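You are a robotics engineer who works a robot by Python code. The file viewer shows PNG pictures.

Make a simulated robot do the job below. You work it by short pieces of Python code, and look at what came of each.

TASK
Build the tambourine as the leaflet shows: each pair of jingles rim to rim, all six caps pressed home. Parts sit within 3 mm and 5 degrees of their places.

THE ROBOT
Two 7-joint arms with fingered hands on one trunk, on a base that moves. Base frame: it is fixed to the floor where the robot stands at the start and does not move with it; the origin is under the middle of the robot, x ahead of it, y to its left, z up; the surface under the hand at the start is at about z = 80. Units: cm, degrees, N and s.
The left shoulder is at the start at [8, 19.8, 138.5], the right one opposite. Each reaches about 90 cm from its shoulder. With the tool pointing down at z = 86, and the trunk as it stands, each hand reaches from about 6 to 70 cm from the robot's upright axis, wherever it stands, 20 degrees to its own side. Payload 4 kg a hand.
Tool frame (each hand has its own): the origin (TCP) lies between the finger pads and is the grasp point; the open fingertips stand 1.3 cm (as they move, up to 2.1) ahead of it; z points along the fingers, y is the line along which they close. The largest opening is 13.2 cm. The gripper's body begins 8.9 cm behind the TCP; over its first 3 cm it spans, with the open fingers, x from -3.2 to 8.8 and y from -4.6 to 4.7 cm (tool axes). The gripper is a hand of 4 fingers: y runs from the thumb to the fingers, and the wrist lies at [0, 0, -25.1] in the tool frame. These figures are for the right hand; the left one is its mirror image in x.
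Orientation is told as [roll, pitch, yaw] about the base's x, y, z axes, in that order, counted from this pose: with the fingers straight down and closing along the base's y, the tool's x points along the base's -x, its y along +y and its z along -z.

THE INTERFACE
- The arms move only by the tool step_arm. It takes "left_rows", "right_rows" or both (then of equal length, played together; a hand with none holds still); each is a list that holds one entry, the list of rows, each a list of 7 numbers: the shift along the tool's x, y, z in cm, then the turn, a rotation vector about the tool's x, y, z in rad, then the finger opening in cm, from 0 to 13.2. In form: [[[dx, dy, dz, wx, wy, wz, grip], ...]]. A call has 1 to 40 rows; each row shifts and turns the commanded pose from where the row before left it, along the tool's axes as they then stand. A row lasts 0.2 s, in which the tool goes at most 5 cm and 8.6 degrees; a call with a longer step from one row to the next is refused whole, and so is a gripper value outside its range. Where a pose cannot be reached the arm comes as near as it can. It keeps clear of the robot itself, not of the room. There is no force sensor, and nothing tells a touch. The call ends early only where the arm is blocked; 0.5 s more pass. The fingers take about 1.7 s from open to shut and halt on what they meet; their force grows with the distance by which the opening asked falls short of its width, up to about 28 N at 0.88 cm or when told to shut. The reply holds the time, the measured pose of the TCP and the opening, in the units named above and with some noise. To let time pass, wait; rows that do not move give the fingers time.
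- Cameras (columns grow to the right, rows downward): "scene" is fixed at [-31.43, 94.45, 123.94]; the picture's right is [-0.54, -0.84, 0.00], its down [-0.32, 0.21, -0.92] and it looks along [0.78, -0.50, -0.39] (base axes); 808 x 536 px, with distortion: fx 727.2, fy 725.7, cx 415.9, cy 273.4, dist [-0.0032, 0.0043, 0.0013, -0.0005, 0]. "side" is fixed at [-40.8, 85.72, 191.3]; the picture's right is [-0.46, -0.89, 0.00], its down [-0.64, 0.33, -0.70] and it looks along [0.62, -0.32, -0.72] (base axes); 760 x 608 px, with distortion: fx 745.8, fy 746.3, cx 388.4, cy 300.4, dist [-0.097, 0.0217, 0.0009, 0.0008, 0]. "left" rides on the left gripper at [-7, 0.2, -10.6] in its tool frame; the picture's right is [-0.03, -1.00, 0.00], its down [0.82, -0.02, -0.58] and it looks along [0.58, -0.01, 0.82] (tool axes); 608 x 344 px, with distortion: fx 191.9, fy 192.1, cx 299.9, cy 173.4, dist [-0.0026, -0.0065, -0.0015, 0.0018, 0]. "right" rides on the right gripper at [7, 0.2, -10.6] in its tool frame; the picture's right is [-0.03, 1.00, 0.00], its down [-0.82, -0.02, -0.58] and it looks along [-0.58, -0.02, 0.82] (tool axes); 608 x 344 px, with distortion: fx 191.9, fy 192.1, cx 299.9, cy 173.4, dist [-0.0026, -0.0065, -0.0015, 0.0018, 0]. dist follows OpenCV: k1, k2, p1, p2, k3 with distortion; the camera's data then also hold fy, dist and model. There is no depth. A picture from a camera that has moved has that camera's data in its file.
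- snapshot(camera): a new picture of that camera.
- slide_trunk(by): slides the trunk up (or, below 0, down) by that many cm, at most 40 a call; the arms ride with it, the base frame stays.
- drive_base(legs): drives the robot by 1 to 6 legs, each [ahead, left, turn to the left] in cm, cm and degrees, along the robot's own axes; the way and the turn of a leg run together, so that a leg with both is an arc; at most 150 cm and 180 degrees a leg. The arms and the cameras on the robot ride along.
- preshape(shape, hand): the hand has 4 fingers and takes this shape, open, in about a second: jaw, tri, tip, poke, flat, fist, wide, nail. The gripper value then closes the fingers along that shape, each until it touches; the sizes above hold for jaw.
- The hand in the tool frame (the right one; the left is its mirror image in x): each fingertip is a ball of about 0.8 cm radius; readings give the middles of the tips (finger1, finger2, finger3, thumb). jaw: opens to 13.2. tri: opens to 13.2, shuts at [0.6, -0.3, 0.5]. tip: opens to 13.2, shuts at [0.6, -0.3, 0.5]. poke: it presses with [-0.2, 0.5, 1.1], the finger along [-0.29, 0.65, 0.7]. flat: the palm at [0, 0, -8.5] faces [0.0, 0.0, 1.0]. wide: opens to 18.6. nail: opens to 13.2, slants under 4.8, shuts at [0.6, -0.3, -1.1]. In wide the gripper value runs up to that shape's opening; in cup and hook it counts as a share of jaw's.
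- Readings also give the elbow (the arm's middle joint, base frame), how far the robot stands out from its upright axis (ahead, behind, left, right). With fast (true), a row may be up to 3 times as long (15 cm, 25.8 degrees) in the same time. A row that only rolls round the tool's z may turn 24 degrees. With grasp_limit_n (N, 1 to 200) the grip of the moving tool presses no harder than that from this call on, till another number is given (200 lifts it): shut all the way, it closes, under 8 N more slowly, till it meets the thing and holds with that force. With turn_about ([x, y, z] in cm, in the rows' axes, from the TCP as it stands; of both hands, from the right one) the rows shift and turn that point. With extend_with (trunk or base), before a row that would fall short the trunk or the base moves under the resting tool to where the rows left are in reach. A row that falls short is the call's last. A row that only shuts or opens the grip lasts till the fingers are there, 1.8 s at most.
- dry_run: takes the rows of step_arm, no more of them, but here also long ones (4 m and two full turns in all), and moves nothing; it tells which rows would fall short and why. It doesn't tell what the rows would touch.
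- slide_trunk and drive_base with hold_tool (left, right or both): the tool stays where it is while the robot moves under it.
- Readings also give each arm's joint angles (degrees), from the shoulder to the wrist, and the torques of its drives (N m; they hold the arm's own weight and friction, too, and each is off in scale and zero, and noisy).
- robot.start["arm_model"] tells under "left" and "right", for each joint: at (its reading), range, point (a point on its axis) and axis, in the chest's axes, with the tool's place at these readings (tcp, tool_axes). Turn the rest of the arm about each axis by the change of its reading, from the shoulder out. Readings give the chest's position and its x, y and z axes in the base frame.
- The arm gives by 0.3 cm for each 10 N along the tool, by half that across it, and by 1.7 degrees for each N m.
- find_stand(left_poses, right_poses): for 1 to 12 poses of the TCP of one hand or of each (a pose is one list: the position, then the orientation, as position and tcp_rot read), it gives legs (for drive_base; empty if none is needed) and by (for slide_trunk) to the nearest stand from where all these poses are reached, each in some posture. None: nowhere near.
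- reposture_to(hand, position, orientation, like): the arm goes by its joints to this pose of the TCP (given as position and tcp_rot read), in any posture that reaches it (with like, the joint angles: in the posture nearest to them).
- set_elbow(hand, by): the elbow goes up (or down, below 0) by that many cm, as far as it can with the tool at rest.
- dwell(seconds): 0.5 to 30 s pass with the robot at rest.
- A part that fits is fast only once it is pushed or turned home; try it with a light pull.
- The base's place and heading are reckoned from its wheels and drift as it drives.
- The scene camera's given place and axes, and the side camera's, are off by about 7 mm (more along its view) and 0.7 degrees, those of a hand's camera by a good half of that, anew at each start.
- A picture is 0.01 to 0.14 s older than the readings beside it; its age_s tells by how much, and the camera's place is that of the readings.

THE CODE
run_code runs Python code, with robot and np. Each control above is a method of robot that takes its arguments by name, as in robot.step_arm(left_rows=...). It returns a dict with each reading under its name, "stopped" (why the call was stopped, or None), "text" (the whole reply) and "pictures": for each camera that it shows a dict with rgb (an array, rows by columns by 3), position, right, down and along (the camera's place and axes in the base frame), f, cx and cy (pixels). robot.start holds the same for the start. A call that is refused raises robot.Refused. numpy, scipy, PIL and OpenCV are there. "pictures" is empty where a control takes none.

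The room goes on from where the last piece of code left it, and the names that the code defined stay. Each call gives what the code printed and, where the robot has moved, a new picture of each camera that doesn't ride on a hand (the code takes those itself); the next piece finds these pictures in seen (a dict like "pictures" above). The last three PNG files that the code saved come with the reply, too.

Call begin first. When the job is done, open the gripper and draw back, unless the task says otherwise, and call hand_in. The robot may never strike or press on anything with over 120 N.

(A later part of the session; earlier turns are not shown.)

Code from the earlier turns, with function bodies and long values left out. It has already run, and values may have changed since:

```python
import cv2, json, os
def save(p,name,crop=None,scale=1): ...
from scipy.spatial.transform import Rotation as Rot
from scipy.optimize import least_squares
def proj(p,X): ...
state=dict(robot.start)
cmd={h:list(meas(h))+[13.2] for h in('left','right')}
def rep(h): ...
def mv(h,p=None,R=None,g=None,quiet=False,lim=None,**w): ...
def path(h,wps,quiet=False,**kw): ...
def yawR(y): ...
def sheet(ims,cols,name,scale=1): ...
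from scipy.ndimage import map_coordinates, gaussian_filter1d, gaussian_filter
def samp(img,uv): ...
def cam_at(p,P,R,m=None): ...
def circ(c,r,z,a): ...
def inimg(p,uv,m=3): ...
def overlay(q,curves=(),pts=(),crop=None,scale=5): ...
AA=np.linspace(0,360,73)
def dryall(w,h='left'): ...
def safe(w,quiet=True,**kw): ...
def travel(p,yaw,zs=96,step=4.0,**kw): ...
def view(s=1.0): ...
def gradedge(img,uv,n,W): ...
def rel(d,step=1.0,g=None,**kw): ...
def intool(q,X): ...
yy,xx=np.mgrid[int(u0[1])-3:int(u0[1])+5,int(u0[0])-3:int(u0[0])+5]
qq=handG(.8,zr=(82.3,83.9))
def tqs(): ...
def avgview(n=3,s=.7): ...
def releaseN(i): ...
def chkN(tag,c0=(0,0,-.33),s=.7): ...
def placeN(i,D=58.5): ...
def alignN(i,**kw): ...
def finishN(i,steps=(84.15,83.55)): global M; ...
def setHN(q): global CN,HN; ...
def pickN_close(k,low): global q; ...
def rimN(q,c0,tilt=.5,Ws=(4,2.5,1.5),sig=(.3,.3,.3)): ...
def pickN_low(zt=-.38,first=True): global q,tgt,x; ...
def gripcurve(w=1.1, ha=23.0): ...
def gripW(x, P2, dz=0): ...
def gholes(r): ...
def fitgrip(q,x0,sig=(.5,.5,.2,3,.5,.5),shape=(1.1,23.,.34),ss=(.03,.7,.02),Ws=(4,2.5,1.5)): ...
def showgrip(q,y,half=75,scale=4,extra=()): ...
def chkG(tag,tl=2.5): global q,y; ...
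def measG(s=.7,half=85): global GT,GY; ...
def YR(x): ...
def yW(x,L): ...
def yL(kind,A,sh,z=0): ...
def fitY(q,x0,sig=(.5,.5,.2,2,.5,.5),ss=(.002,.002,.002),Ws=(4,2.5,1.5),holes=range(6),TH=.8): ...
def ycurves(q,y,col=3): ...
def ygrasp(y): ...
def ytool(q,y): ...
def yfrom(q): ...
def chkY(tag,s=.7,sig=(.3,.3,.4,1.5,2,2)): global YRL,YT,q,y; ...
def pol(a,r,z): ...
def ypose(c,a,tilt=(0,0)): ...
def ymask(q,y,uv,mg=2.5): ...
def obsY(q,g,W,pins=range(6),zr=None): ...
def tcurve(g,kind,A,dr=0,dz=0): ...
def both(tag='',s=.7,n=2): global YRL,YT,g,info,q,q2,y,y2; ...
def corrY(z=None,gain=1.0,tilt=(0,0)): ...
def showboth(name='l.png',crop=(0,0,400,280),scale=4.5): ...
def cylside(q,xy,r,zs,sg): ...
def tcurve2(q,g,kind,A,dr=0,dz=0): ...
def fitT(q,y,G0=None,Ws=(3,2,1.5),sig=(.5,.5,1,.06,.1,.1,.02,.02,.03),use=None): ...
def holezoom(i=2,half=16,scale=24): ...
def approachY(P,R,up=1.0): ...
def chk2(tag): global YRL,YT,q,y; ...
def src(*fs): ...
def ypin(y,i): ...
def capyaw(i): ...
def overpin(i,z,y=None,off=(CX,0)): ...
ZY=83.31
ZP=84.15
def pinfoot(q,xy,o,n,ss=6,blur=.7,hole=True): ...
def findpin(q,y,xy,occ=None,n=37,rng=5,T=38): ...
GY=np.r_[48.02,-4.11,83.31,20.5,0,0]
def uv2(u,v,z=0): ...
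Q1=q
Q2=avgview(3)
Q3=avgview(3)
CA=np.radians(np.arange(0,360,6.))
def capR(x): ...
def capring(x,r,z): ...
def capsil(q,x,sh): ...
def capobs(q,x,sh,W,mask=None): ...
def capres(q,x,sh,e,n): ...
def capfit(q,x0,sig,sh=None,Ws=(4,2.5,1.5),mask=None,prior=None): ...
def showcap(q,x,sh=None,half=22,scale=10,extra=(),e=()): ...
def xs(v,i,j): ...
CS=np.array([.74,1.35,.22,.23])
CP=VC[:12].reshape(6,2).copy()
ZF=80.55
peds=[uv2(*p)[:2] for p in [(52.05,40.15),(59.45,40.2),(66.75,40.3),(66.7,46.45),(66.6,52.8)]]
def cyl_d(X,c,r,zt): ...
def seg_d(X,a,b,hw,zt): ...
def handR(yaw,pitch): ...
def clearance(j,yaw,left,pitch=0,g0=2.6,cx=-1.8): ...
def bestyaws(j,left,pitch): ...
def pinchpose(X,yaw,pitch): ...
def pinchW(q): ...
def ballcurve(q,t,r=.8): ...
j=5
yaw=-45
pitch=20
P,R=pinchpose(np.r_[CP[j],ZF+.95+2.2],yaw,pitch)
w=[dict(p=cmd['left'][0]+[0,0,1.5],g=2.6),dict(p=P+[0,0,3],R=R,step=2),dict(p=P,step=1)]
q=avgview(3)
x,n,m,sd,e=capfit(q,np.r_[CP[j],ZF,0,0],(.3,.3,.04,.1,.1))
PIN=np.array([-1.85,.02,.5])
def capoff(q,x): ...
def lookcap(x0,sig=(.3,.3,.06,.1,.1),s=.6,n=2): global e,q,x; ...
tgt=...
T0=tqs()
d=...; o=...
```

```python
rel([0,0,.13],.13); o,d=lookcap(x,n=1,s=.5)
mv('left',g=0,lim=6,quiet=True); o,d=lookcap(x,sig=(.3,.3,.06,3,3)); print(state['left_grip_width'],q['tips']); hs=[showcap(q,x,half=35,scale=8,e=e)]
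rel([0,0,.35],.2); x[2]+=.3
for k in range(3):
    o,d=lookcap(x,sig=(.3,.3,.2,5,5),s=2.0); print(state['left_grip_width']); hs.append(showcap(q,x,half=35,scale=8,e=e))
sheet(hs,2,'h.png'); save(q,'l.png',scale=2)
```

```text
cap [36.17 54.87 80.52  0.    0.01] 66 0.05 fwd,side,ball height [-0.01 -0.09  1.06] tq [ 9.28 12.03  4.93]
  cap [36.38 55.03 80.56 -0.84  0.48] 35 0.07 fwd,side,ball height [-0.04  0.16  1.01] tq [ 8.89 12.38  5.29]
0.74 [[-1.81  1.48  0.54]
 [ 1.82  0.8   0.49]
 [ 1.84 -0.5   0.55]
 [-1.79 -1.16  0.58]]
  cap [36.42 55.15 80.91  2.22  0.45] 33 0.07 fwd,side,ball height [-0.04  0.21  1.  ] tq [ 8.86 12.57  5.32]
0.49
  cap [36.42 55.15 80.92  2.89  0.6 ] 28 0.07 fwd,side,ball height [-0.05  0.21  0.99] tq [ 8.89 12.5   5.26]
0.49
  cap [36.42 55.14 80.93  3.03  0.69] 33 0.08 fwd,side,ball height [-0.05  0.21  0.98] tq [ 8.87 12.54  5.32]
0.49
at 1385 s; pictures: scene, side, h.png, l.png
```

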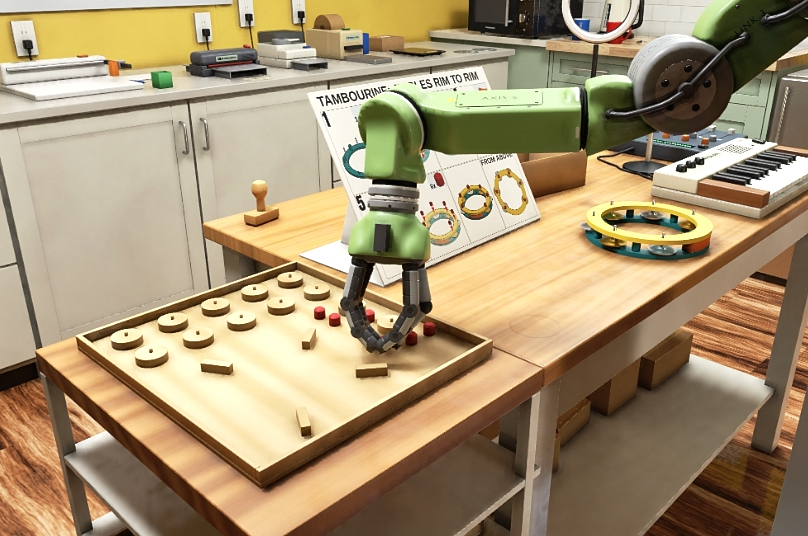

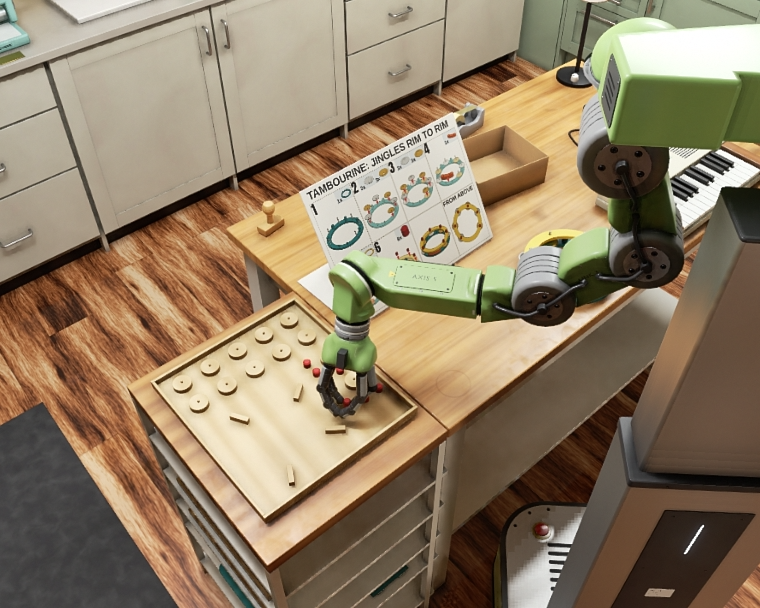

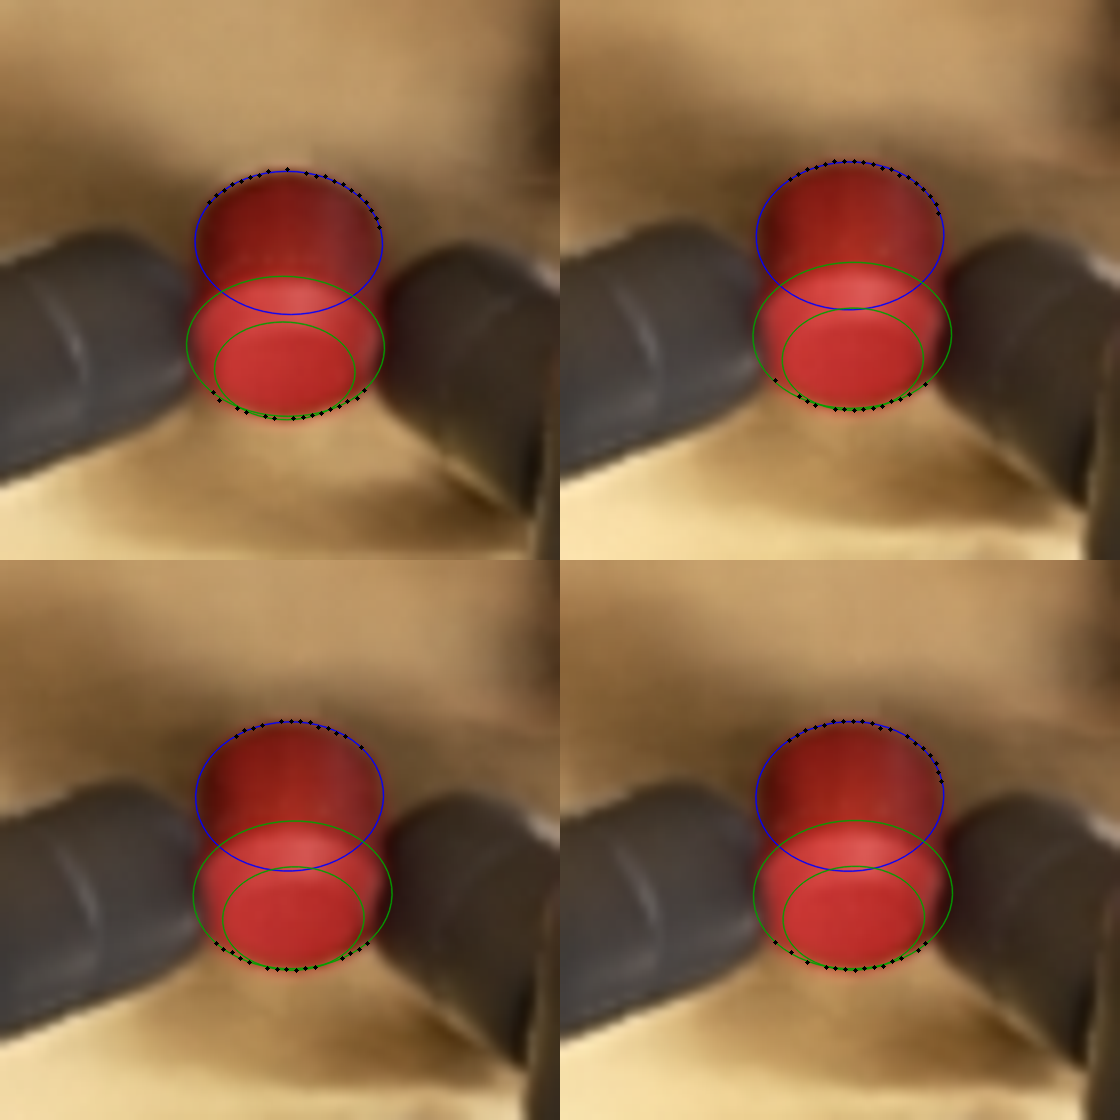

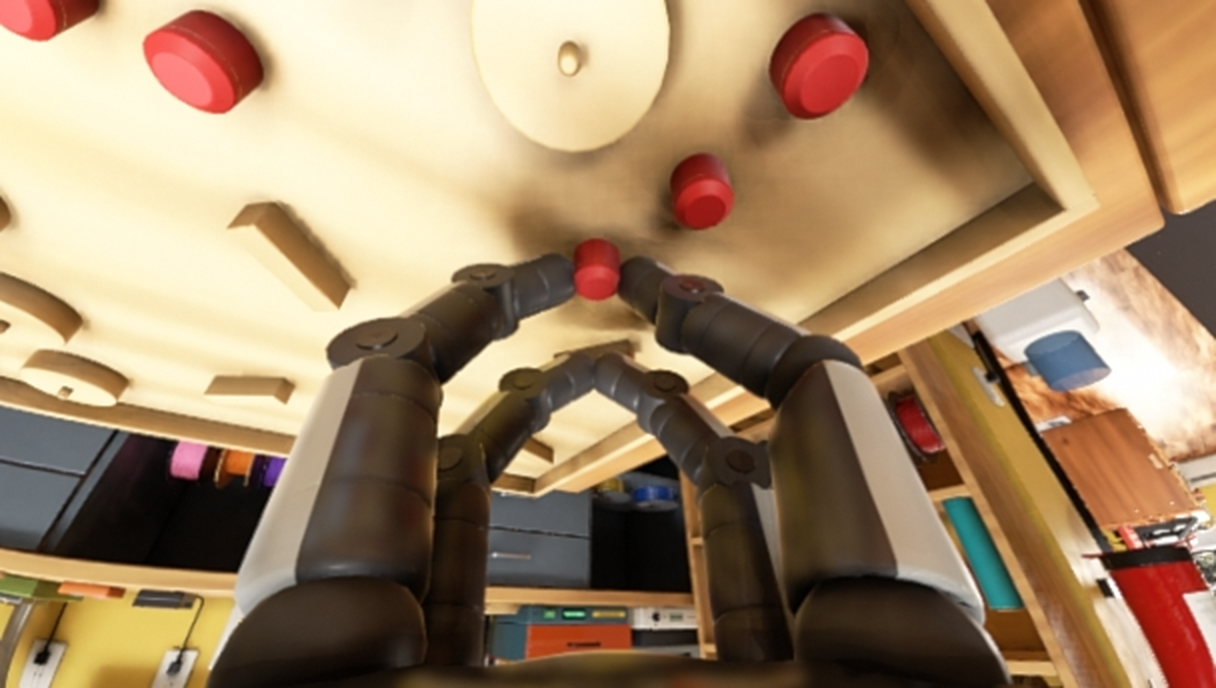

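```python
def capinner(q,x,sh,W):
    rc,H,cr,cz=sh; img=q['rgb'].astype(float); out=[]; d=(q['position']-x[:3])@capR(x); a0=np.arctan2(d[1],d[0]); da=abs((CA-a0+np.pi)%(2*np.pi)-np.pi)
    for k,(r,z,lim) in enumerate([(rc,H-cz,np.radians(50)),(rc-cr,H,np.radians(95))]):
        uv=proj(q,capring(x,r,z)); T_=np.roll(uv,-1,0)-np.roll(uv,1,0); T_/=np.linalg.norm(T_,axis=1,keepdims=True); n=np.c_[T_[:,1],-T_[:,0]]
        off,ok,b=gradedge(img*2,uv,n,min(W,1.8)); ok&=(da<lim)&(np.arange(len(CA))%2==0); e=uv+off[:,None]*n
        for s_ in(-1.5,1.5): c=samp(img,e+s_*n); ok&=c[:,0]>1.5*c[:,1]
        out.append((k,np.where(ok)[0],e[ok],n[ok]))
    return out
def innerres(q,x,sh,ob):
    rc,H,cr,cz=sh; return np.concatenate([((proj(q,capring(x,*[(rc,H-cz),(rc-cr,H)][k]))[i]-e)*n).sum(1) for k,i,e,n in ob])
def capfit(q,x0,sig,sh=None,Ws=(4,2.5,1.5,1.5),mask=None,prior=None,inner=True):
    sh=CS if sh is None else sh; x0=np.array(x0,float); x=x0.copy()
    for W in Ws:
        e,n=capobs(q,x,sh,W,mask); ob=capinner(q,x,sh,W) if inner and W<3 else None
        def f(v):
            a=capres(q,v,sh,e,n)/.25
            if ob: a=np.r_[a,innerres(q,v,sh,ob)/.4]
            return np.r_[np.sign(a)*np.sqrt(np.log1p(a*a)),(v-x0)/np.array(sig),prior(v) if prior else []]
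        s=least_squares(f,x); x=s.x
    ee=np.concatenate([e]+[o[2] for o in ob]) if ob else e
    return x,len(ee),float(np.median(abs(capres(q,x,sh,e,n)))) if len(e) else 9,np.sqrt(np.diag(np.linalg.inv(s.jac.T@s.jac))),ee
# calibrate the shape on the standing caps of this and earlier views
QS=[Q1,Q2,Q3,q]; v=np.r_[CP.ravel(),80.55,CS,np.zeros(12)]; v0=v.copy(); SG=np.r_[np.full(12,.5),.03,.1,.2,.1,.1,np.full(12,.05)]
for W in(3,1.5,1.5):
    ob=[(i,j)+capobs(QS[j],xs(v,i,j),v[13:17],W)+(capinner(QS[j],xs(v,i,j),v[13:17],W),) for i in range(6) for j in range(4) if not(i==5 and j==3) and inimg(QS[j],proj(QS[j],xs(v,i,j)[:3]),20).all()]; ob=[o for o in ob if len(o[2])>15]
    def f(v): a=np.concatenate([np.r_[capres(QS[j],xs(v,i,j),v[13:17],e,n)/.25,innerres(QS[j],xs(v,i,j),v[13:17],oi)/.4] for i,j,e,n,oi in ob]); return np.r_[np.sign(a)*np.sqrt(np.log1p(a*a)),(v-v0)/SG]
    s=least_squares(f,v); v=s.x
print('floor',v[12].round(3),'shape',[round(a,3) for a in v[13:17]],v[17:].round(2)); CS=v[13:17].copy()
def captool(q,x): P,R=q['base']; return intool(q,x[:3]),R.T@capR(x)[:,2]
def capworld(q,ct,cn):
    P,R=q['base']; n=R@cn; ax=np.cross([0,0,1.],n); return np.r_[P+R@ct,np.degrees(ax[:2]/max(np.linalg.norm(ax),1e-9)*np.arccos(np.clip(n[2],-1,1)))]
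o,d=lookcap(x,sig=(.3,.3,.1,8,8),n=3); CT,CN=captool(q,x); print(CT,CN,np.degrees(np.arctan2(CN[0],-CN[2])),np.degrees(np.arcsin(CN[1])))
save(showcap(q,x,half=25,scale=14,e=e),'h.png')
```

```text
floor 80.541 shape [np.float64(0.734), np.float64(1.407), np.float64(0.246), np.float64(0.257)] [-0.04 -0.01  0.04 -0.03  0.04 -0.04 -0.01 -0.08  0.01  0.08  0.04 -0.04]
  cap [36.38 55.14 80.88 -0.13  3.05] 29 0.03 fwd,side,ball height [-0.03  0.18  1.03] tq [ 8.93 12.52  5.27]
[-2.23  0.2   1.46] [ 0.31  0.04 -0.95] 17.94197340111883 2.2307056341739475
at 1386 s; pictures: scene, side, h.png
```

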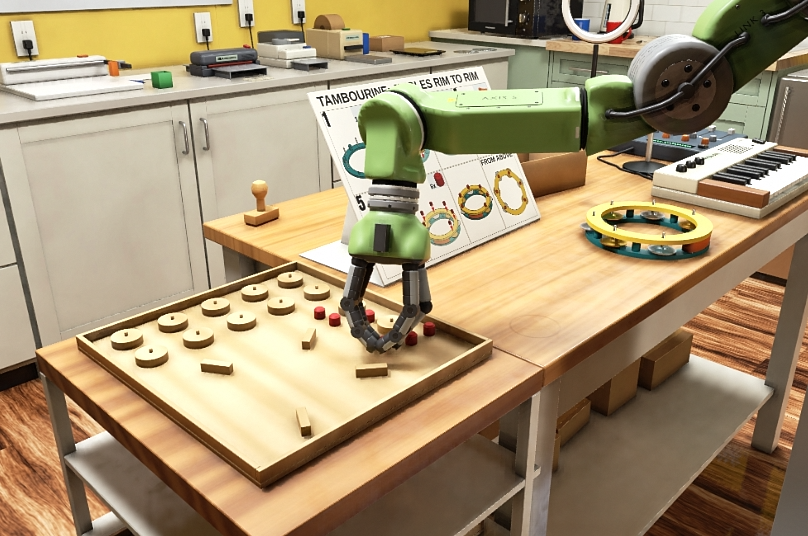

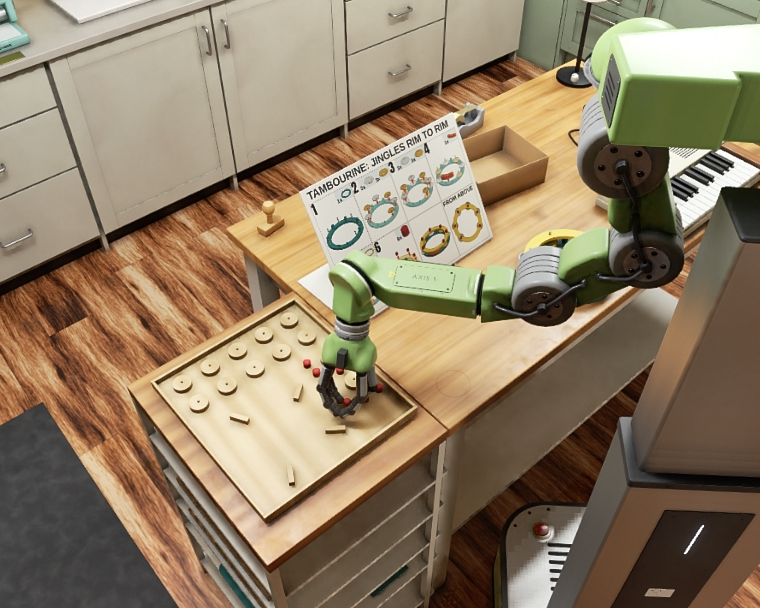

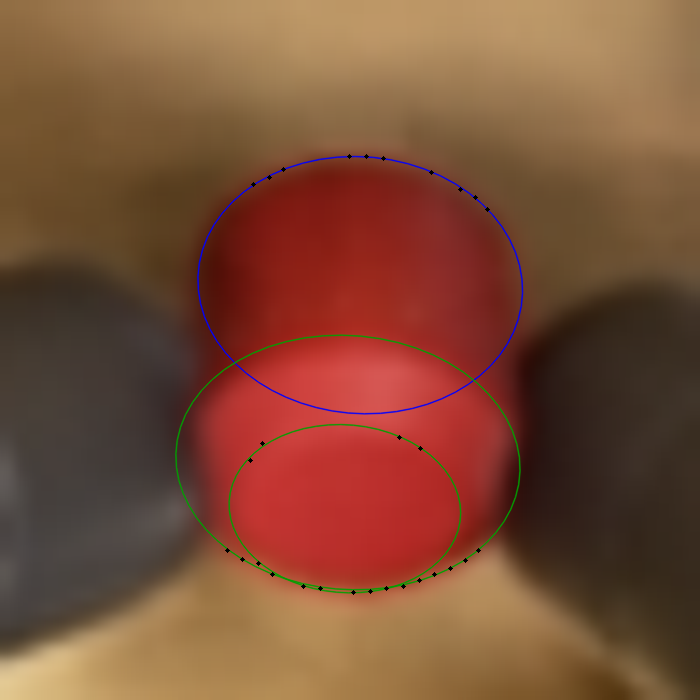

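```python
def gradedge2(img,uv,n,W,thr=5,sg=2.0):
    t=np.arange(-W-1.5,W+1.51,0.25); pr=samp(img,uv[:,None,:]+t[None,:,None]*n[:,None,:])
    g=np.linalg.norm(gaussian_filter1d(pr,sg,axis=1,order=1)*4,axis=2); pk=np.zeros(g.shape,bool); pk[:,1:-1]=(g[:,1:-1]>=g[:,:-2])&(g[:,1:-1]>=g[:,2:]); pk[:,np.abs(t)>W]=False
    gg=np.where(pk,g*np.exp(-.5*(t/W)**2),-1); k=np.clip(gg.argmax(1),1,len(t)-2); i=np.arange(len(k)); a,b,c=g[i,k-1],g[i,k],g[i,k+1]; den=a-2*b+c
    return t[k]+.25*np.where(den<-1e-6,.5*(a-c)/np.where(den<-1e-6,den,-1),0),pk[i,k]&(b>thr),b
def capobs(q,x,sh,W,mask=None):
    img=q['rgb'].astype(float); S=capsil(q,x,sh); h=cv2.convexHull(S.astype(np.float32),returnPoints=False)[:,0]; Pn=S[h]; Pn=np.r_[Pn,Pn[:1]]
    L=np.r_[0,np.cumsum(np.linalg.norm(np.diff(Pn,axis=0),axis=1))]; t=np.arange(0,L[-1],1.0); k=np.searchsorted(L,t,side='right')-1
    uv=np.c_[np.interp(t,L,Pn[:,0]),np.interp(t,L,Pn[:,1])]; T_=Pn[k+1]-Pn[k]; T_/=np.linalg.norm(T_,axis=1,keepdims=True); n=np.c_[T_[:,1],-T_[:,0]]; n*=np.sign(((uv-uv.mean(0))*n).sum(1))[:,None]
    ok=inimg(q,uv,6); uv,n=uv[ok],n[ok]
    if len(uv)<5: return np.zeros((0,2)),np.zeros((0,2))
    off,ok,b=gradedge2(img,uv,n,W,8); e=uv+off[:,None]*n; i_=samp(img,e-1.8*n); o_=samp(img,e+2*n)
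    ok&=(i_[:,0]>1.55*i_[:,1])&(o_[:,1]>.55*o_[:,0])&(o_[:,0]>75)&(o_[:,0]-o_[:,2]>28)
    if mask is not None: ok&=mask(e)
    return e[ok],n[ok]
def capinner(q,x,sh,W):
    rc,H,cr,cz=sh; img=q['rgb'].astype(float); out=[]; d=(q['position']-x[:3])@capR(x); a0=np.arctan2(d[1],d[0]); da=abs((CA-a0+np.pi)%(2*np.pi)-np.pi)
    for k,(r,z,lim) in enumerate([(rc,H-cz,np.radians(50)),(rc-cr,H,np.radians(80))]):
        uv=proj(q,capring(x,r,z)); T_=np.roll(uv,-1,0)-np.roll(uv,1,0); T_/=np.linalg.norm(T_,axis=1,keepdims=True); n=np.c_[T_[:,1],-T_[:,0]]
        off,ok,b=gradedge2(img,uv,n,min(W,1.8),4); ok&=(da<lim); e=uv+off[:,None]*n
        for s_ in(-2,2): c=samp(img,e+s_*n); ok&=c[:,0]>1.5*c[:,1]
        out.append((k,np.where(ok)[0],e[ok],n[ok]))
    return out
v=np.r_[CP.ravel(),80.55,CS,np.zeros(12)]; v0=v.copy()
for W in(3,1.5,1.5):
    ob=[(i,j)+capobs(QS[j],xs(v,i,j),v[13:17],W)+(capinner(QS[j],xs(v,i,j),v[13:17],W),) for i in range(6) for j in range(4) if not(i==5 and j==3) and inimg(QS[j],proj(QS[j],xs(v,i,j)[:3]),20).all()]; ob=[o for o in ob if len(o[2])>15]
    def f(v): a=np.concatenate([np.r_[capres(QS[j],xs(v,i,j),v[13:17],e,n)/.25,innerres(QS[j],xs(v,i,j),v[13:17],oi)/.4] for i,j,e,n,oi in ob]); return np.r_[np.sign(a)*np.sqrt(np.log1p(a*a)),(v-v0)/SG]
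    s=least_squares(f,v); v=s.x
print('floor',v[12].round(3),'shape',[round(a,3) for a in v[13:17]],v[17:].round(2)); CS=v[13:17].copy()
for i,j,e_,n,oi in ob:
    xx,n,m,sd,_=capfit(QS[j],xs(v,i,j),(.3,.3,.1,8,8)); print(i,j,(xx-xs(v,i,j)).round(2),n,sd[2:].round(2))
o,d=lookcap(x,sig=(.3,.3,.1,8,8),n=3); CT,CN=captool(q,x); print(CT,CN,np.degrees(np.arctan2(CN[0],-CN[2])),np.degrees(np.arcsin(CN[1])))
save(showcap(q,x,half=25,scale=14,e=e),'h.png')
```

```text
floor 80.54 shape [np.float64(0.734), np.float64(1.408), np.float64(0.246), np.float64(0.255)] [-0.03 -0.01  0.05 -0.03  0.04 -0.04 -0.01 -0.08  0.01  0.08  0.05 -0.04]
0 0 [ 0.    0.    0.04 -0.06  0.09] 92 [0.06 0.38 0.35]
0 1 [-0.   -0.01 -0.01 -0.14 -0.83] 95 [0.06 0.59 0.6 ]
0 2 [-0.01 -0.01 -0.   -0.91  0.82] 114 [0.04 0.39 0.34]
1 1 [-0.02  0.   -0.04 -0.04  0.89] 105 [0.05 0.38 0.4 ]
1 2 [ 0.01  0.04 -0.06 -0.35  0.21] 99 [0.05 0.59 0.55]
2 1 [-0.03 -0.01 -0.02 -0.79  1.45] 95 [0.06 0.46 0.53]
2 2 [ 0.02  0.09 -0.16 -0.86  0.39] 105 [0.05 0.49 0.39]
2 3 [-0.01 -0.02  0.01 -0.8   0.43] 201 [0.01 0.21 0.13]
3 0 [-0.06 -0.04 -0.07 -0.82  1.68] 78 [0.06 0.65 0.68]
3 1 [-0.17 -0.13 -0.14 -1.02  1.49] 80 [0.07 0.81 0.82]
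3 2 [ 0.01 -0.01  0.   -0.48  0.09] 87 [0.04 0.5  0.39]
3 3 [ 0.02  0.01  0.03  0.39 -0.24] 163 [0.01 0.16 0.2 ]
4 0 [-0.06 -0.01 -0.09  0.23  1.04] 81 [0.07 0.6  0.68]
4 1 [-0.15 -0.06 -0.12 -0.12  1.56] 80 [0.07 0.75 0.82]
4 2 [-0.01 -0.01  0.   -0.54 -0.15] 83 [0.07 0.42 0.46]
4 3 [-0.01  0.   -0.02  0.1  -0.41] 143 [0.02 0.22 0.26]
5 0 [-0.05 -0.01 -0.09 -0.85  1.21] 85 [0.07 0.56 0.68]
5 1 [-0.21 -0.03 -0.18  0.1   1.93] 84 [0.07 0.71 0.82]
5 2 [-0.06  0.04 -0.12 -0.98 -0.38] 100 [0.05 0.51 0.56]
  cap [36.4  55.17 80.85 -1.09 -0.08] 96 0.11 fwd,side,ball height [-0.02  0.21  1.06] tq [ 8.85 12.43  5.26]
[-2.23  0.23  1.49] [ 0.36  0.01 -0.93] 20.834116697764397 0.699948166044158
at 1386 s; pictures: scene, side, h.png
```

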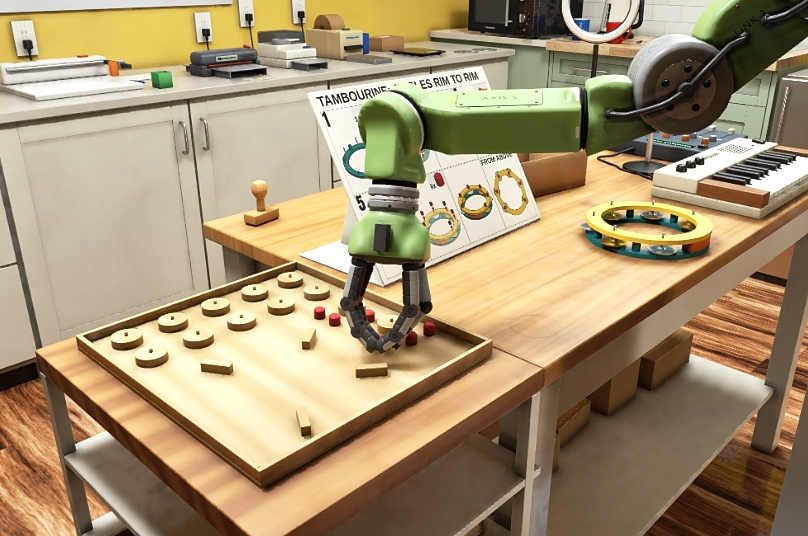

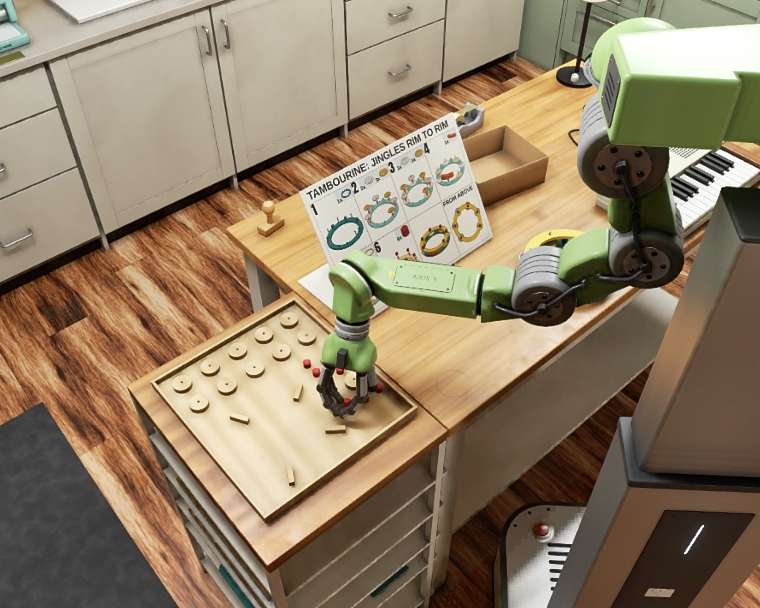

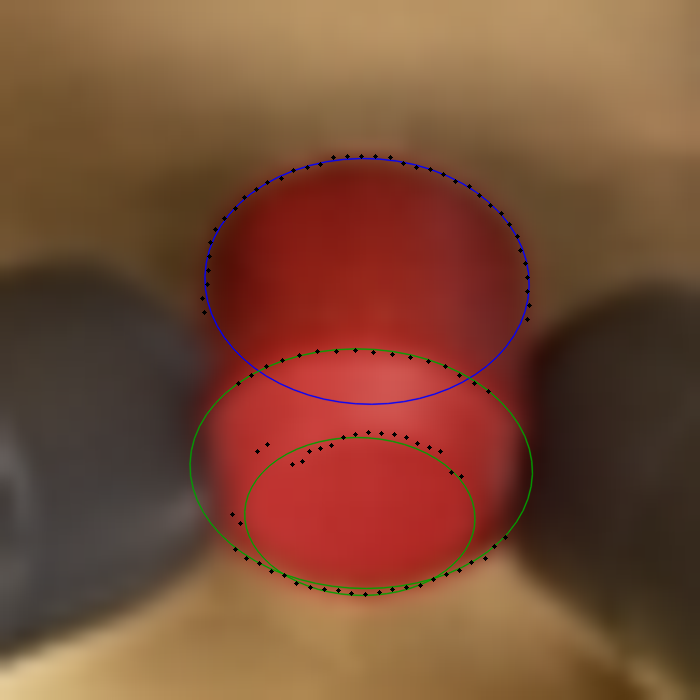

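```python
def inhand(q,tag='',upd=True,show=True):
    global CT,CN,x,e
    x0=capworld(q,CT,CN); x=x0.copy(); b=0.; P,R=q['base']; n0=R@CN
    # work in a frame where the cap stands upright
    Rq=Rot.from_rotvec(np.radians([x0[3],x0[4],0])).as_matrix().T; P2=x0[:3]+Rq@(P-x0[:3]); R2=Rq@R; qq=cam_at(q,P2,R2); qq['base']=(P2,R2); z0=np.r_[x0[:3],0,0,0]; z=z0.copy()
    for W in(4,2.5,1.5,1.5):
        e,n=capobs(qq,z[:5],CS,W); ob=capinner(qq,z[:5],CS,W) if W<3 else None
        def f(v):
            a=(capres(qq,v[:5],CS,e,n)+v[5])/.25
            if ob: a=np.r_[a,innerres(qq,v[:5],CS,ob)/.4]
            return np.r_[np.sign(a)*np.sqrt(np.log1p(a*a)),(v-z0)/[.3,.3,.3,6,6,.3],(np.linalg.norm(v[:3]+capR(v)@[0,0,1.05]-qq['position'])-CRNG)/.008]
        z=least_squares(f,z).x
    ct,cn=captool(qq,z[:5])
    if show: print(tag,'CT',ct,'pitch %.1f roll %.1f'%(np.degrees(np.arctan2(cn[0],-cn[2])),np.degrees(np.arcsin(cn[1]))),'bias %.2f'%z[5],len(e),'grip',state['left_grip_width'])
    if upd: CT,CN=ct,cn
    x=capworld(q,ct,cn); return len(e)
CRNG=np.linalg.norm(x[:3]+capR(x)@[0,0,1.05]-q['position']); print(CRNG)
inhand(q,'pick')
rel([0,0,2],.6); rel([0,0,4],1.5); safe([dict(p=cmd['left'][0]+[0,0,3],R=yawR(-45),step=2,ang=5)]); q=view(.5); inhand(q,'up')
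def cappose(i,zb,y=None,xy=None):
    # hand pose that stands the held cap upright with its bottom at height zb over pin i
    y=GY if y is None else y; R0=handR(capyaw(i),20); n=R0@CN; ax=np.cross(n,[0,0,1.]); R=Rot.from_rotvec(ax/max(np.linalg.norm(ax),1e-9)*np.arccos(np.clip(n[2],-1,1))).as_matrix()@R0
    return np.r_[ypin(y,i)[:2] if xy is None else xy,zb]-R@CT,R
i=1; P,R=cappose(i,85.6)
travel(np.r_[GY[:2]+(ypin(GY,i)[:2]-GY[:2])*.5,94],capyaw(i),step=3); q=view(.5); inhand(q,'there')
safe([dict(p=P+[0,0,3],R=R,step=2,ang=5),dict(p=P,step=.8)]); q=avgview(3); inhand(q,'over')
save(q,'l.png',scale=2.5); save(showcap(q,x,half=35,scale=12,e=e),'h.png')
```

```text
11.770147937706186
pick CT [-2.23  0.23  1.49] pitch 20.8 roll 0.6 bias -0.00 61 grip 0.53
up CT [-2.22  0.24  1.5 ] pitch 20.0 roll -0.5 bias -0.12 64 grip 0.53
there CT [-2.23  0.24  1.5 ] pitch 20.3 roll 1.1 bias -0.10 60 grip 0.53
over CT [-2.22  0.24  1.5 ] pitch 20.3 roll 0.9 bias 0.04 63 grip 0.53
at 1401 s; pictures: scene, side, l.png, h.png
```

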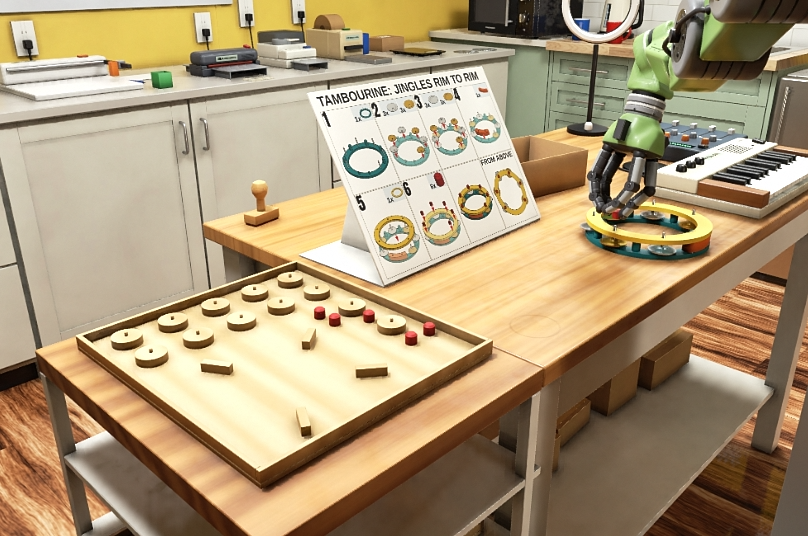

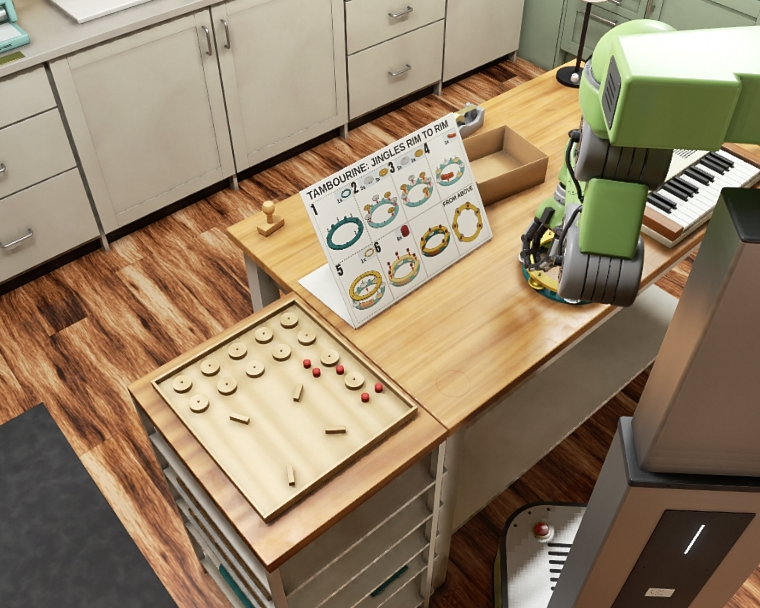

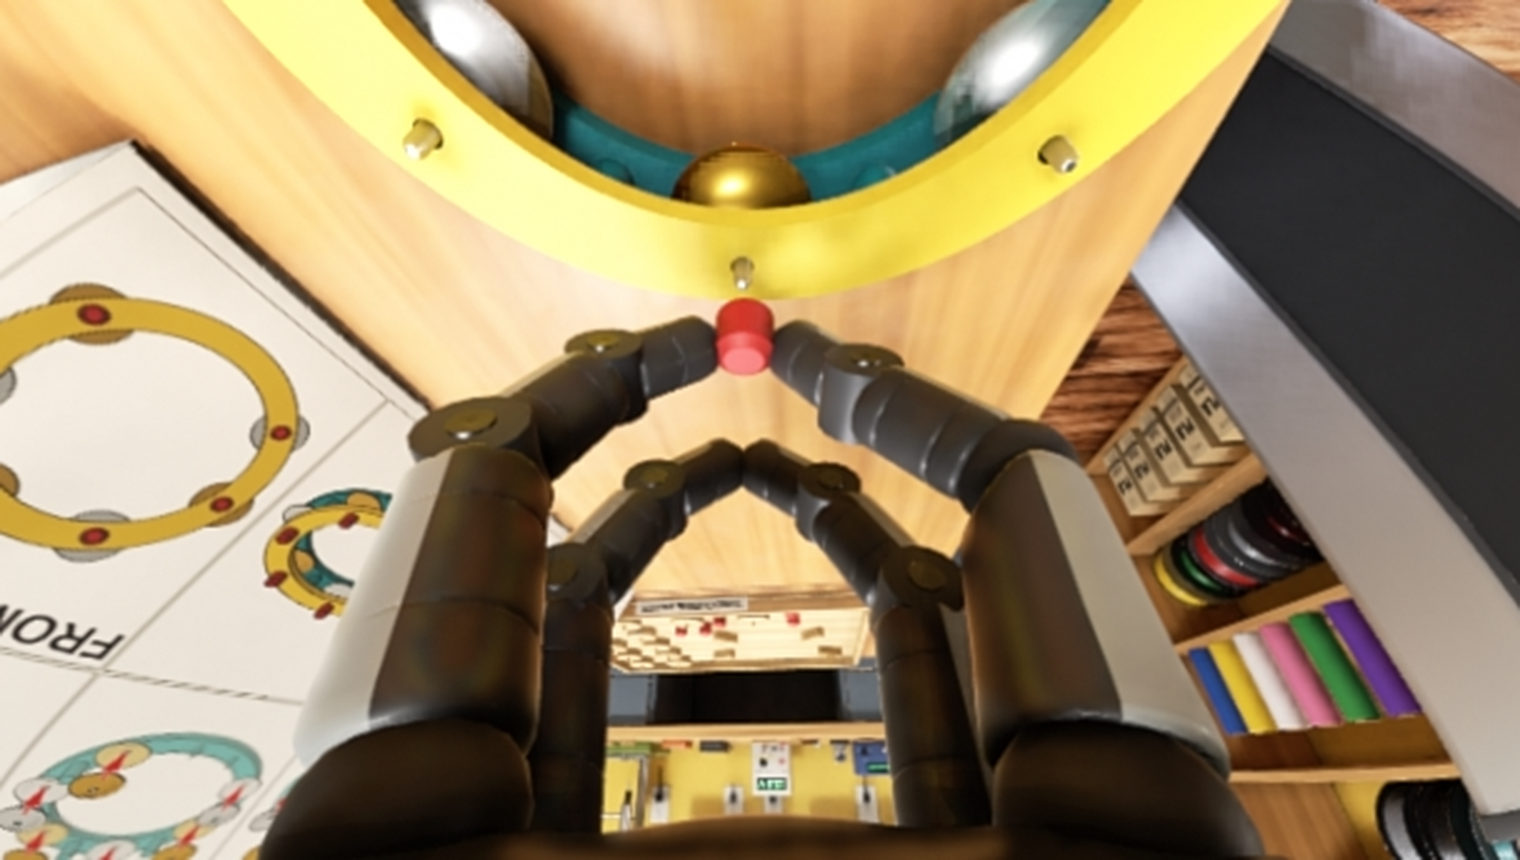

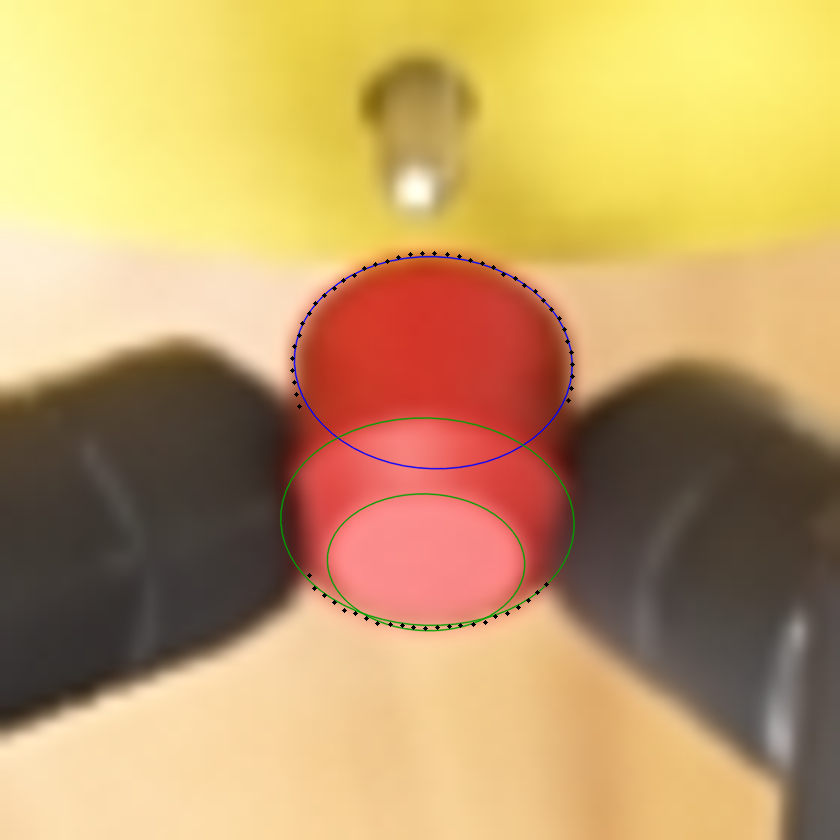

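```python
def ringcam(q,y0=None):
    y0=GY if y0 is None else y0
    y,nn,m,sd,ob=fitY(q,y0,sig=(.3,.3,.1,.01,.12,.12),Ws=(4,2.5,1.5),holes=[]); P,R=q['base']; Rq=Rot.from_rotvec(np.radians([y[4],y[5],0])).as_matrix().T
    c=np.r_[y[:2],ZY]; P2=c+Rq@(P-y[:3]); R2=Rq@R; qq=cam_at(q,P2,R2); qq['base']=(P2,R2); y2=y.copy(); y2[2]=ZY; y2[4:6]=0; return qq,y2,(y[2]-ZY,nn,sd)
capped=set()
def relpin(q,i,show=True,held=True,rng=3):
    global qq,yy,PINXY,found
    qq,yy,inf=ringcam(q); found={}; xc=capworld(qq,CT,CN)
    hull=cv2.convexHull(capsil(qq,xc,CS).astype(np.float32)) if held else None
    occ=(lambda uv:np.array([cv2.pointPolygonTest(hull,(float(a),float(b)),True)<-2 for a,b in uv])) if held else None
    for k in range(6):
        if k in capped or abs(k-i)>1: continue
        r=findpin(qq,yy,ypin(yy,k)[:2],occ=occ if k==i else None,rng=rng,T=60)
        if r is not None and r['q']>.3: found[k]=r
    def mod(v): return np.array([ypin(np.r_[yy[:2]+v[:2],ZY,yy[3]+v[2],0,0],k)[:2] for k in range(6)])
    def f(v): M=mod(v); return np.r_[np.concatenate([(M[k]-r['xy'])/(.02 if k==i else .03) for k,r in found.items()]+[np.zeros(0)]),v/[.04,.04,1.0]]
    v=least_squares(f,np.zeros(3)).x; M=mod(v); PINXY=M[i]; yy[3]+=v[2]
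    R=qq['base'][1]; fw=R[:2,0]/np.linalg.norm(R[:2,0]); sd_=R[:2,1]; d=PINXY-xc[:2]
    if show: print('  pin-cap fwd %.3f side %.3f  bottom z %.2f tilt'%(d@fw,d@sd_,xc[2]),xc[3:].round(1),'ring',yy[:2],yy[3].round(2),'dz %.2f'%inf[0],'res',{k:(round((r['xy']-M[k])@fw,2),round((r['xy']-M[k])@sd_,2)) for k,r in found.items()},'v',v[:2].round(2),'tq',tqs())
    return np.r_[d,0],xc
def showrel(xc,half=35,scale=10): return showcap(qq,xc,half=half,scale=scale,extra=[(circ(PINXY,.28,ZY,AA),3),(circ(PINXY,.2,ZP,AA),3),(circ(xc[:2],.2,ZP,AA),0)])
d,xc=relpin(q,i); hs=[showrel(xc)]
for k in found:
    r=found[k]; o=r['o']; hs.append(overlay(qq,[circ(r['xy'],.28,ZY,AA),(circ(r['xy'],.2,ZP,AA),1)],crop=(o[0],o[1],o[0]+37,o[1]+37),scale=18))
sheet(hs,2,'h.png')
```

```text
pin-cap fwd -0.067 side 0.065  bottom z 85.50 tilt [-0.3  1.5] ring [48.05 -3.97] 20.61 dz -0.03 res {0: (np.float64(-0.01), np.float64(0.0)), 1: (np.float64(-0.01), np.float64(0.01)), 2: (np.float64(-0.0), np.float64(-0.03))} v [ 0.   -0.05] tq [ 9.29 13.62  5.08]
at 1401 s; pictures: h.png
```

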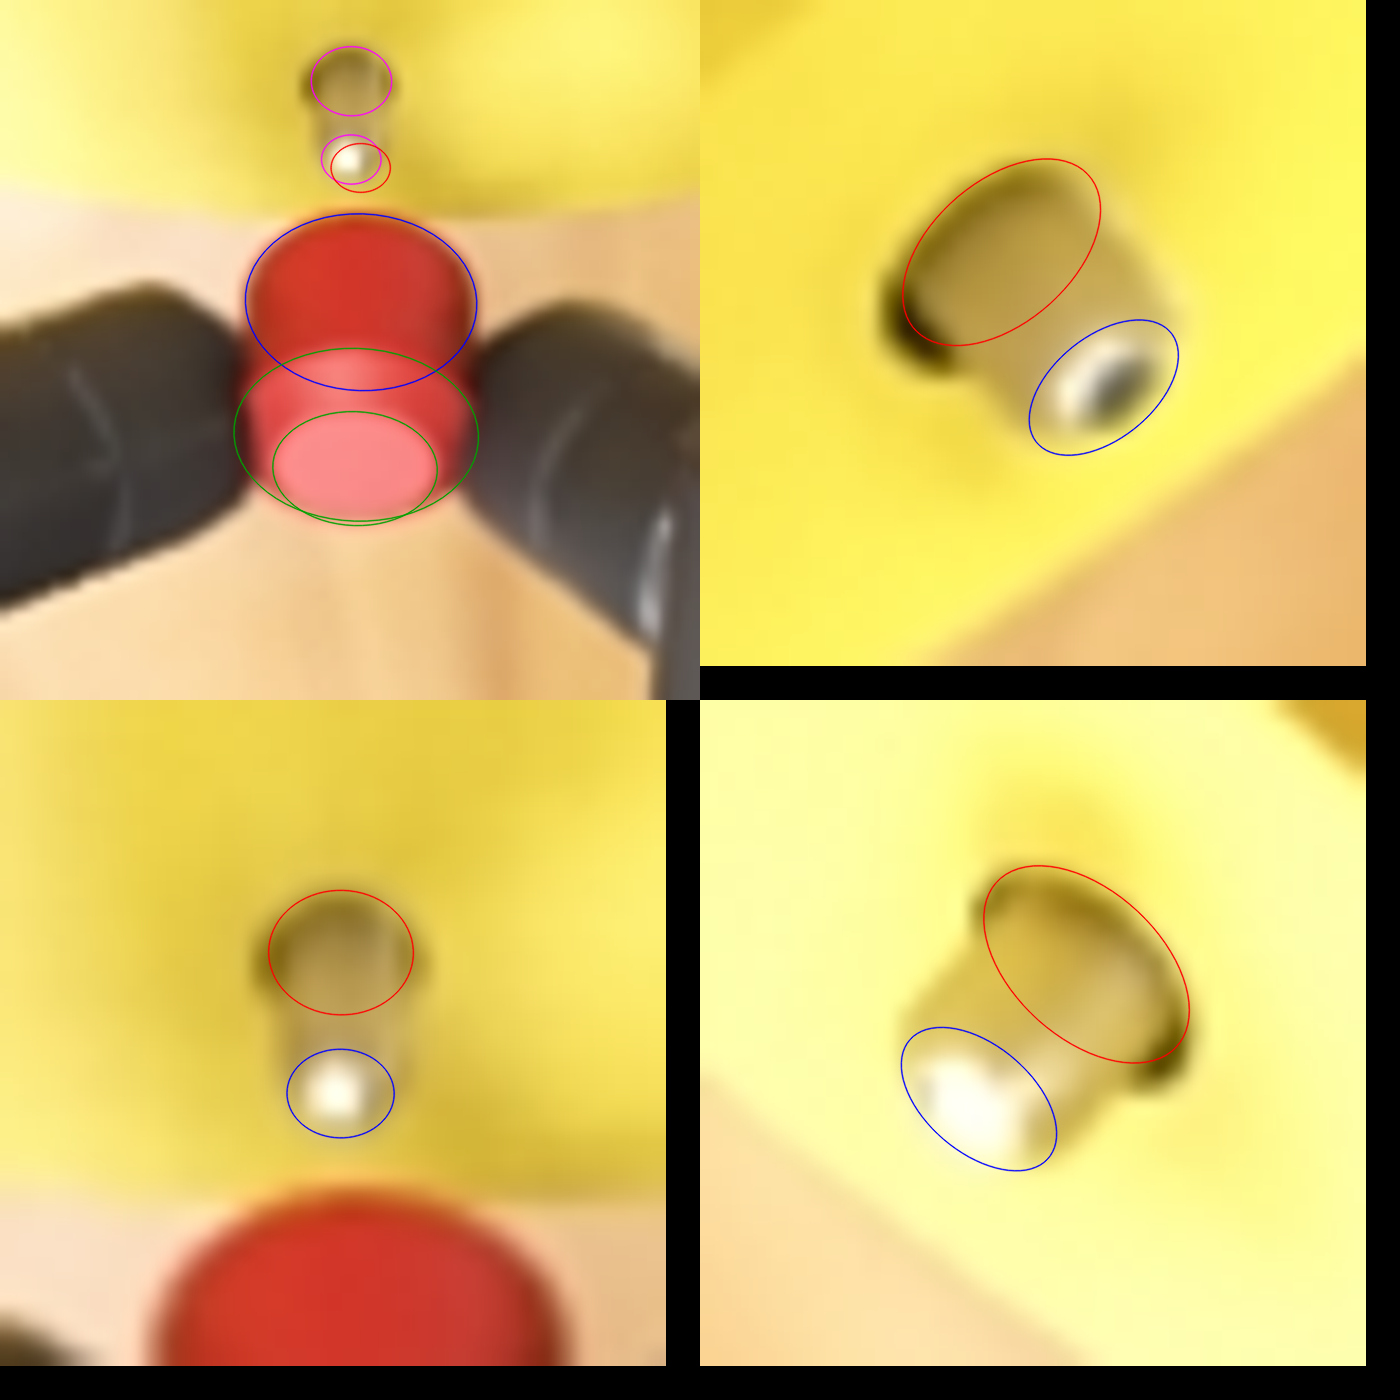

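```python
def fwdv(): R=cmd['left'][1]; return np.r_[R[:2,0]/np.linalg.norm(R[:2,0]),0]
def goabove(d,xc,zb,up=.8,bias=.02):
    tgt=cmd['left'][0]+d+bias*fwdv()+[0,0,zb-xc[2]]; path('left',[dict(p=tgt+[0,0,up],step=.4),dict(p=tgt,step=.27)],quiet=True)
def capcheck(i,tag='',n=2,s=.5):
    global q
    q=avgview(n,s); inhand(q,tag); return relpin(q,i)
goabove(d,xc,84.5); d,xc=capcheck(i,'a')
for k in range(2):
    if np.linalg.norm(d+.02*fwdv())<.055: break
    goabove(d*.8,xc,84.5); d,xc=capcheck(i,'b')
T0=tqs(); hs=[showrel(xc,30,8)]; CN0=CN.copy()
if np.linalg.norm(d+.02*fwdv())<.08:
    for k in range(6):
        rel([0,0,-.16],.16); d,xc=capcheck(i,'d%d'%k); hs.append(showrel(xc,30,8))
        if (tqs()-T0)[1:].sum()<-.7 or np.degrees(np.arccos(min(CN@CN0,1)))>4: break
sheet(hs,4,'h.png')
```

```text
a CT [-2.23  0.24  1.5 ] pitch 20.5 roll 0.9 bias 0.03 63 grip 0.53
  pin-cap fwd 0.010 side -0.046  bottom z 84.54 tilt [-0.5  1.5] ring [48.06 -4.02] 20.68 dz 0.00 res {0: (np.float64(-0.01), np.float64(0.01)), 2: (np.float64(-0.02), np.float64(-0.01))} v [-0.   -0.05] tq [ 9.65 13.43  5.08]
b CT [-2.23  0.24  1.5 ] pitch 20.6 roll 0.9 bias 0.02 62 grip 0.53
  pin-cap fwd 0.010 side -0.002  bottom z 84.49 tilt [-0.6  1.5] ring [48.07 -4.03] 20.68 dz 0.01 res {0: (np.float64(-0.01), np.float64(0.01)), 2: (np.float64(-0.01), np.float64(-0.02))} v [-0.01 -0.04] tq [ 9.47 13.38  5.07]
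d0 CT [-2.22  0.24  1.5 ] pitch 20.4 roll 0.9 bias 0.03 62 grip 0.53
  pin-cap fwd -0.031 side -0.028  bottom z 84.36 tilt [-0.4  1.5] ring [48.08 -4.01] 20.61 dz -0.02 res {0: (np.float64(-0.01), np.float64(0.01)), 2: (np.float64(-0.02), np.float64(-0.02))} v [-0.01 -0.06] tq [ 9.55 13.28  5.1 ]
d1 CT [-2.23  0.24  1.5 ] pitch 20.6 roll 0.9 bias 0.07 62 grip 0.53
  pin-cap fwd -0.013 side 0.000  bottom z 84.12 tilt [-0.6  1.5] ring [48.05 -4.03] 20.7 dz 0.06 res {0: (np.float64(-0.01), np.float64(0.01)), 2: (np.float64(-0.02), np.float64(-0.01))} v [-0.   -0.05] tq [ 9.75 13.22  5.08]
d2 CT [-2.24  0.24  1.49] pitch 21.5 roll 0.9 bias 0.10 63 grip 0.53
  pin-cap fwd -0.036 side -0.032  bottom z 83.99 tilt [-1.5  1.3] ring [48.05 -4.02] 20.7 dz 0.01 res {0: (np.float64(-0.01), np.float64(0.0)), 2: (np.float64(-0.02), np.float64(-0.01))} v [-0.   -0.06] tq [ 9.49 13.15  5.14]
d3 CT [-2.23  0.24  1.5 ] pitch 20.7 roll 1.0 bias 0.09 62 grip 0.53
  pin-cap fwd -0.023 side 0.005  bottom z 83.84 tilt [-0.6  1.5] ring [48.04 -4.02] 20.72 dz -0.10 res {0: (np.float64(-0.02), np.float64(0.0)), 2: (np.float64(-0.02), np.float64(-0.01))} v [-0.   -0.06] tq [ 9.62 13.27  5.12]
d4 CT [-2.23  0.23  1.5 ] pitch 20.8 roll 1.1 bias 0.07 63 grip 0.53
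  pin-cap fwd -0.005 side 0.032  bottom z 83.67 tilt [-0.8  1.6] ring [48.06 -4.  ] 20.67 dz 0.02 res {0: (np.float64(-0.01), np.float64(0.01)), 2: (np.float64(-0.02), np.float64(-0.01))} v [-0.   -0.05] tq [ 9.68 13.25  5.12]
d5 CT [-2.23  0.24  1.5 ] pitch 20.9 roll 1.1 bias 0.10 62 grip 0.53
  pin-cap fwd -0.039 side 0.006  bottom z 83.53 tilt [-0.8  1.6] ring [48.11 -4.01] 20.72 dz 0.04 res {0: (np.float64(-0.01), np.float64(0.01)), 2: (np.float64(-0.01), np.float64(-0.01))} v [ 0.   -0.05] tq [ 9.73 13.29  5.06]
at 1410 s; pictures: scene, side, h.png
```

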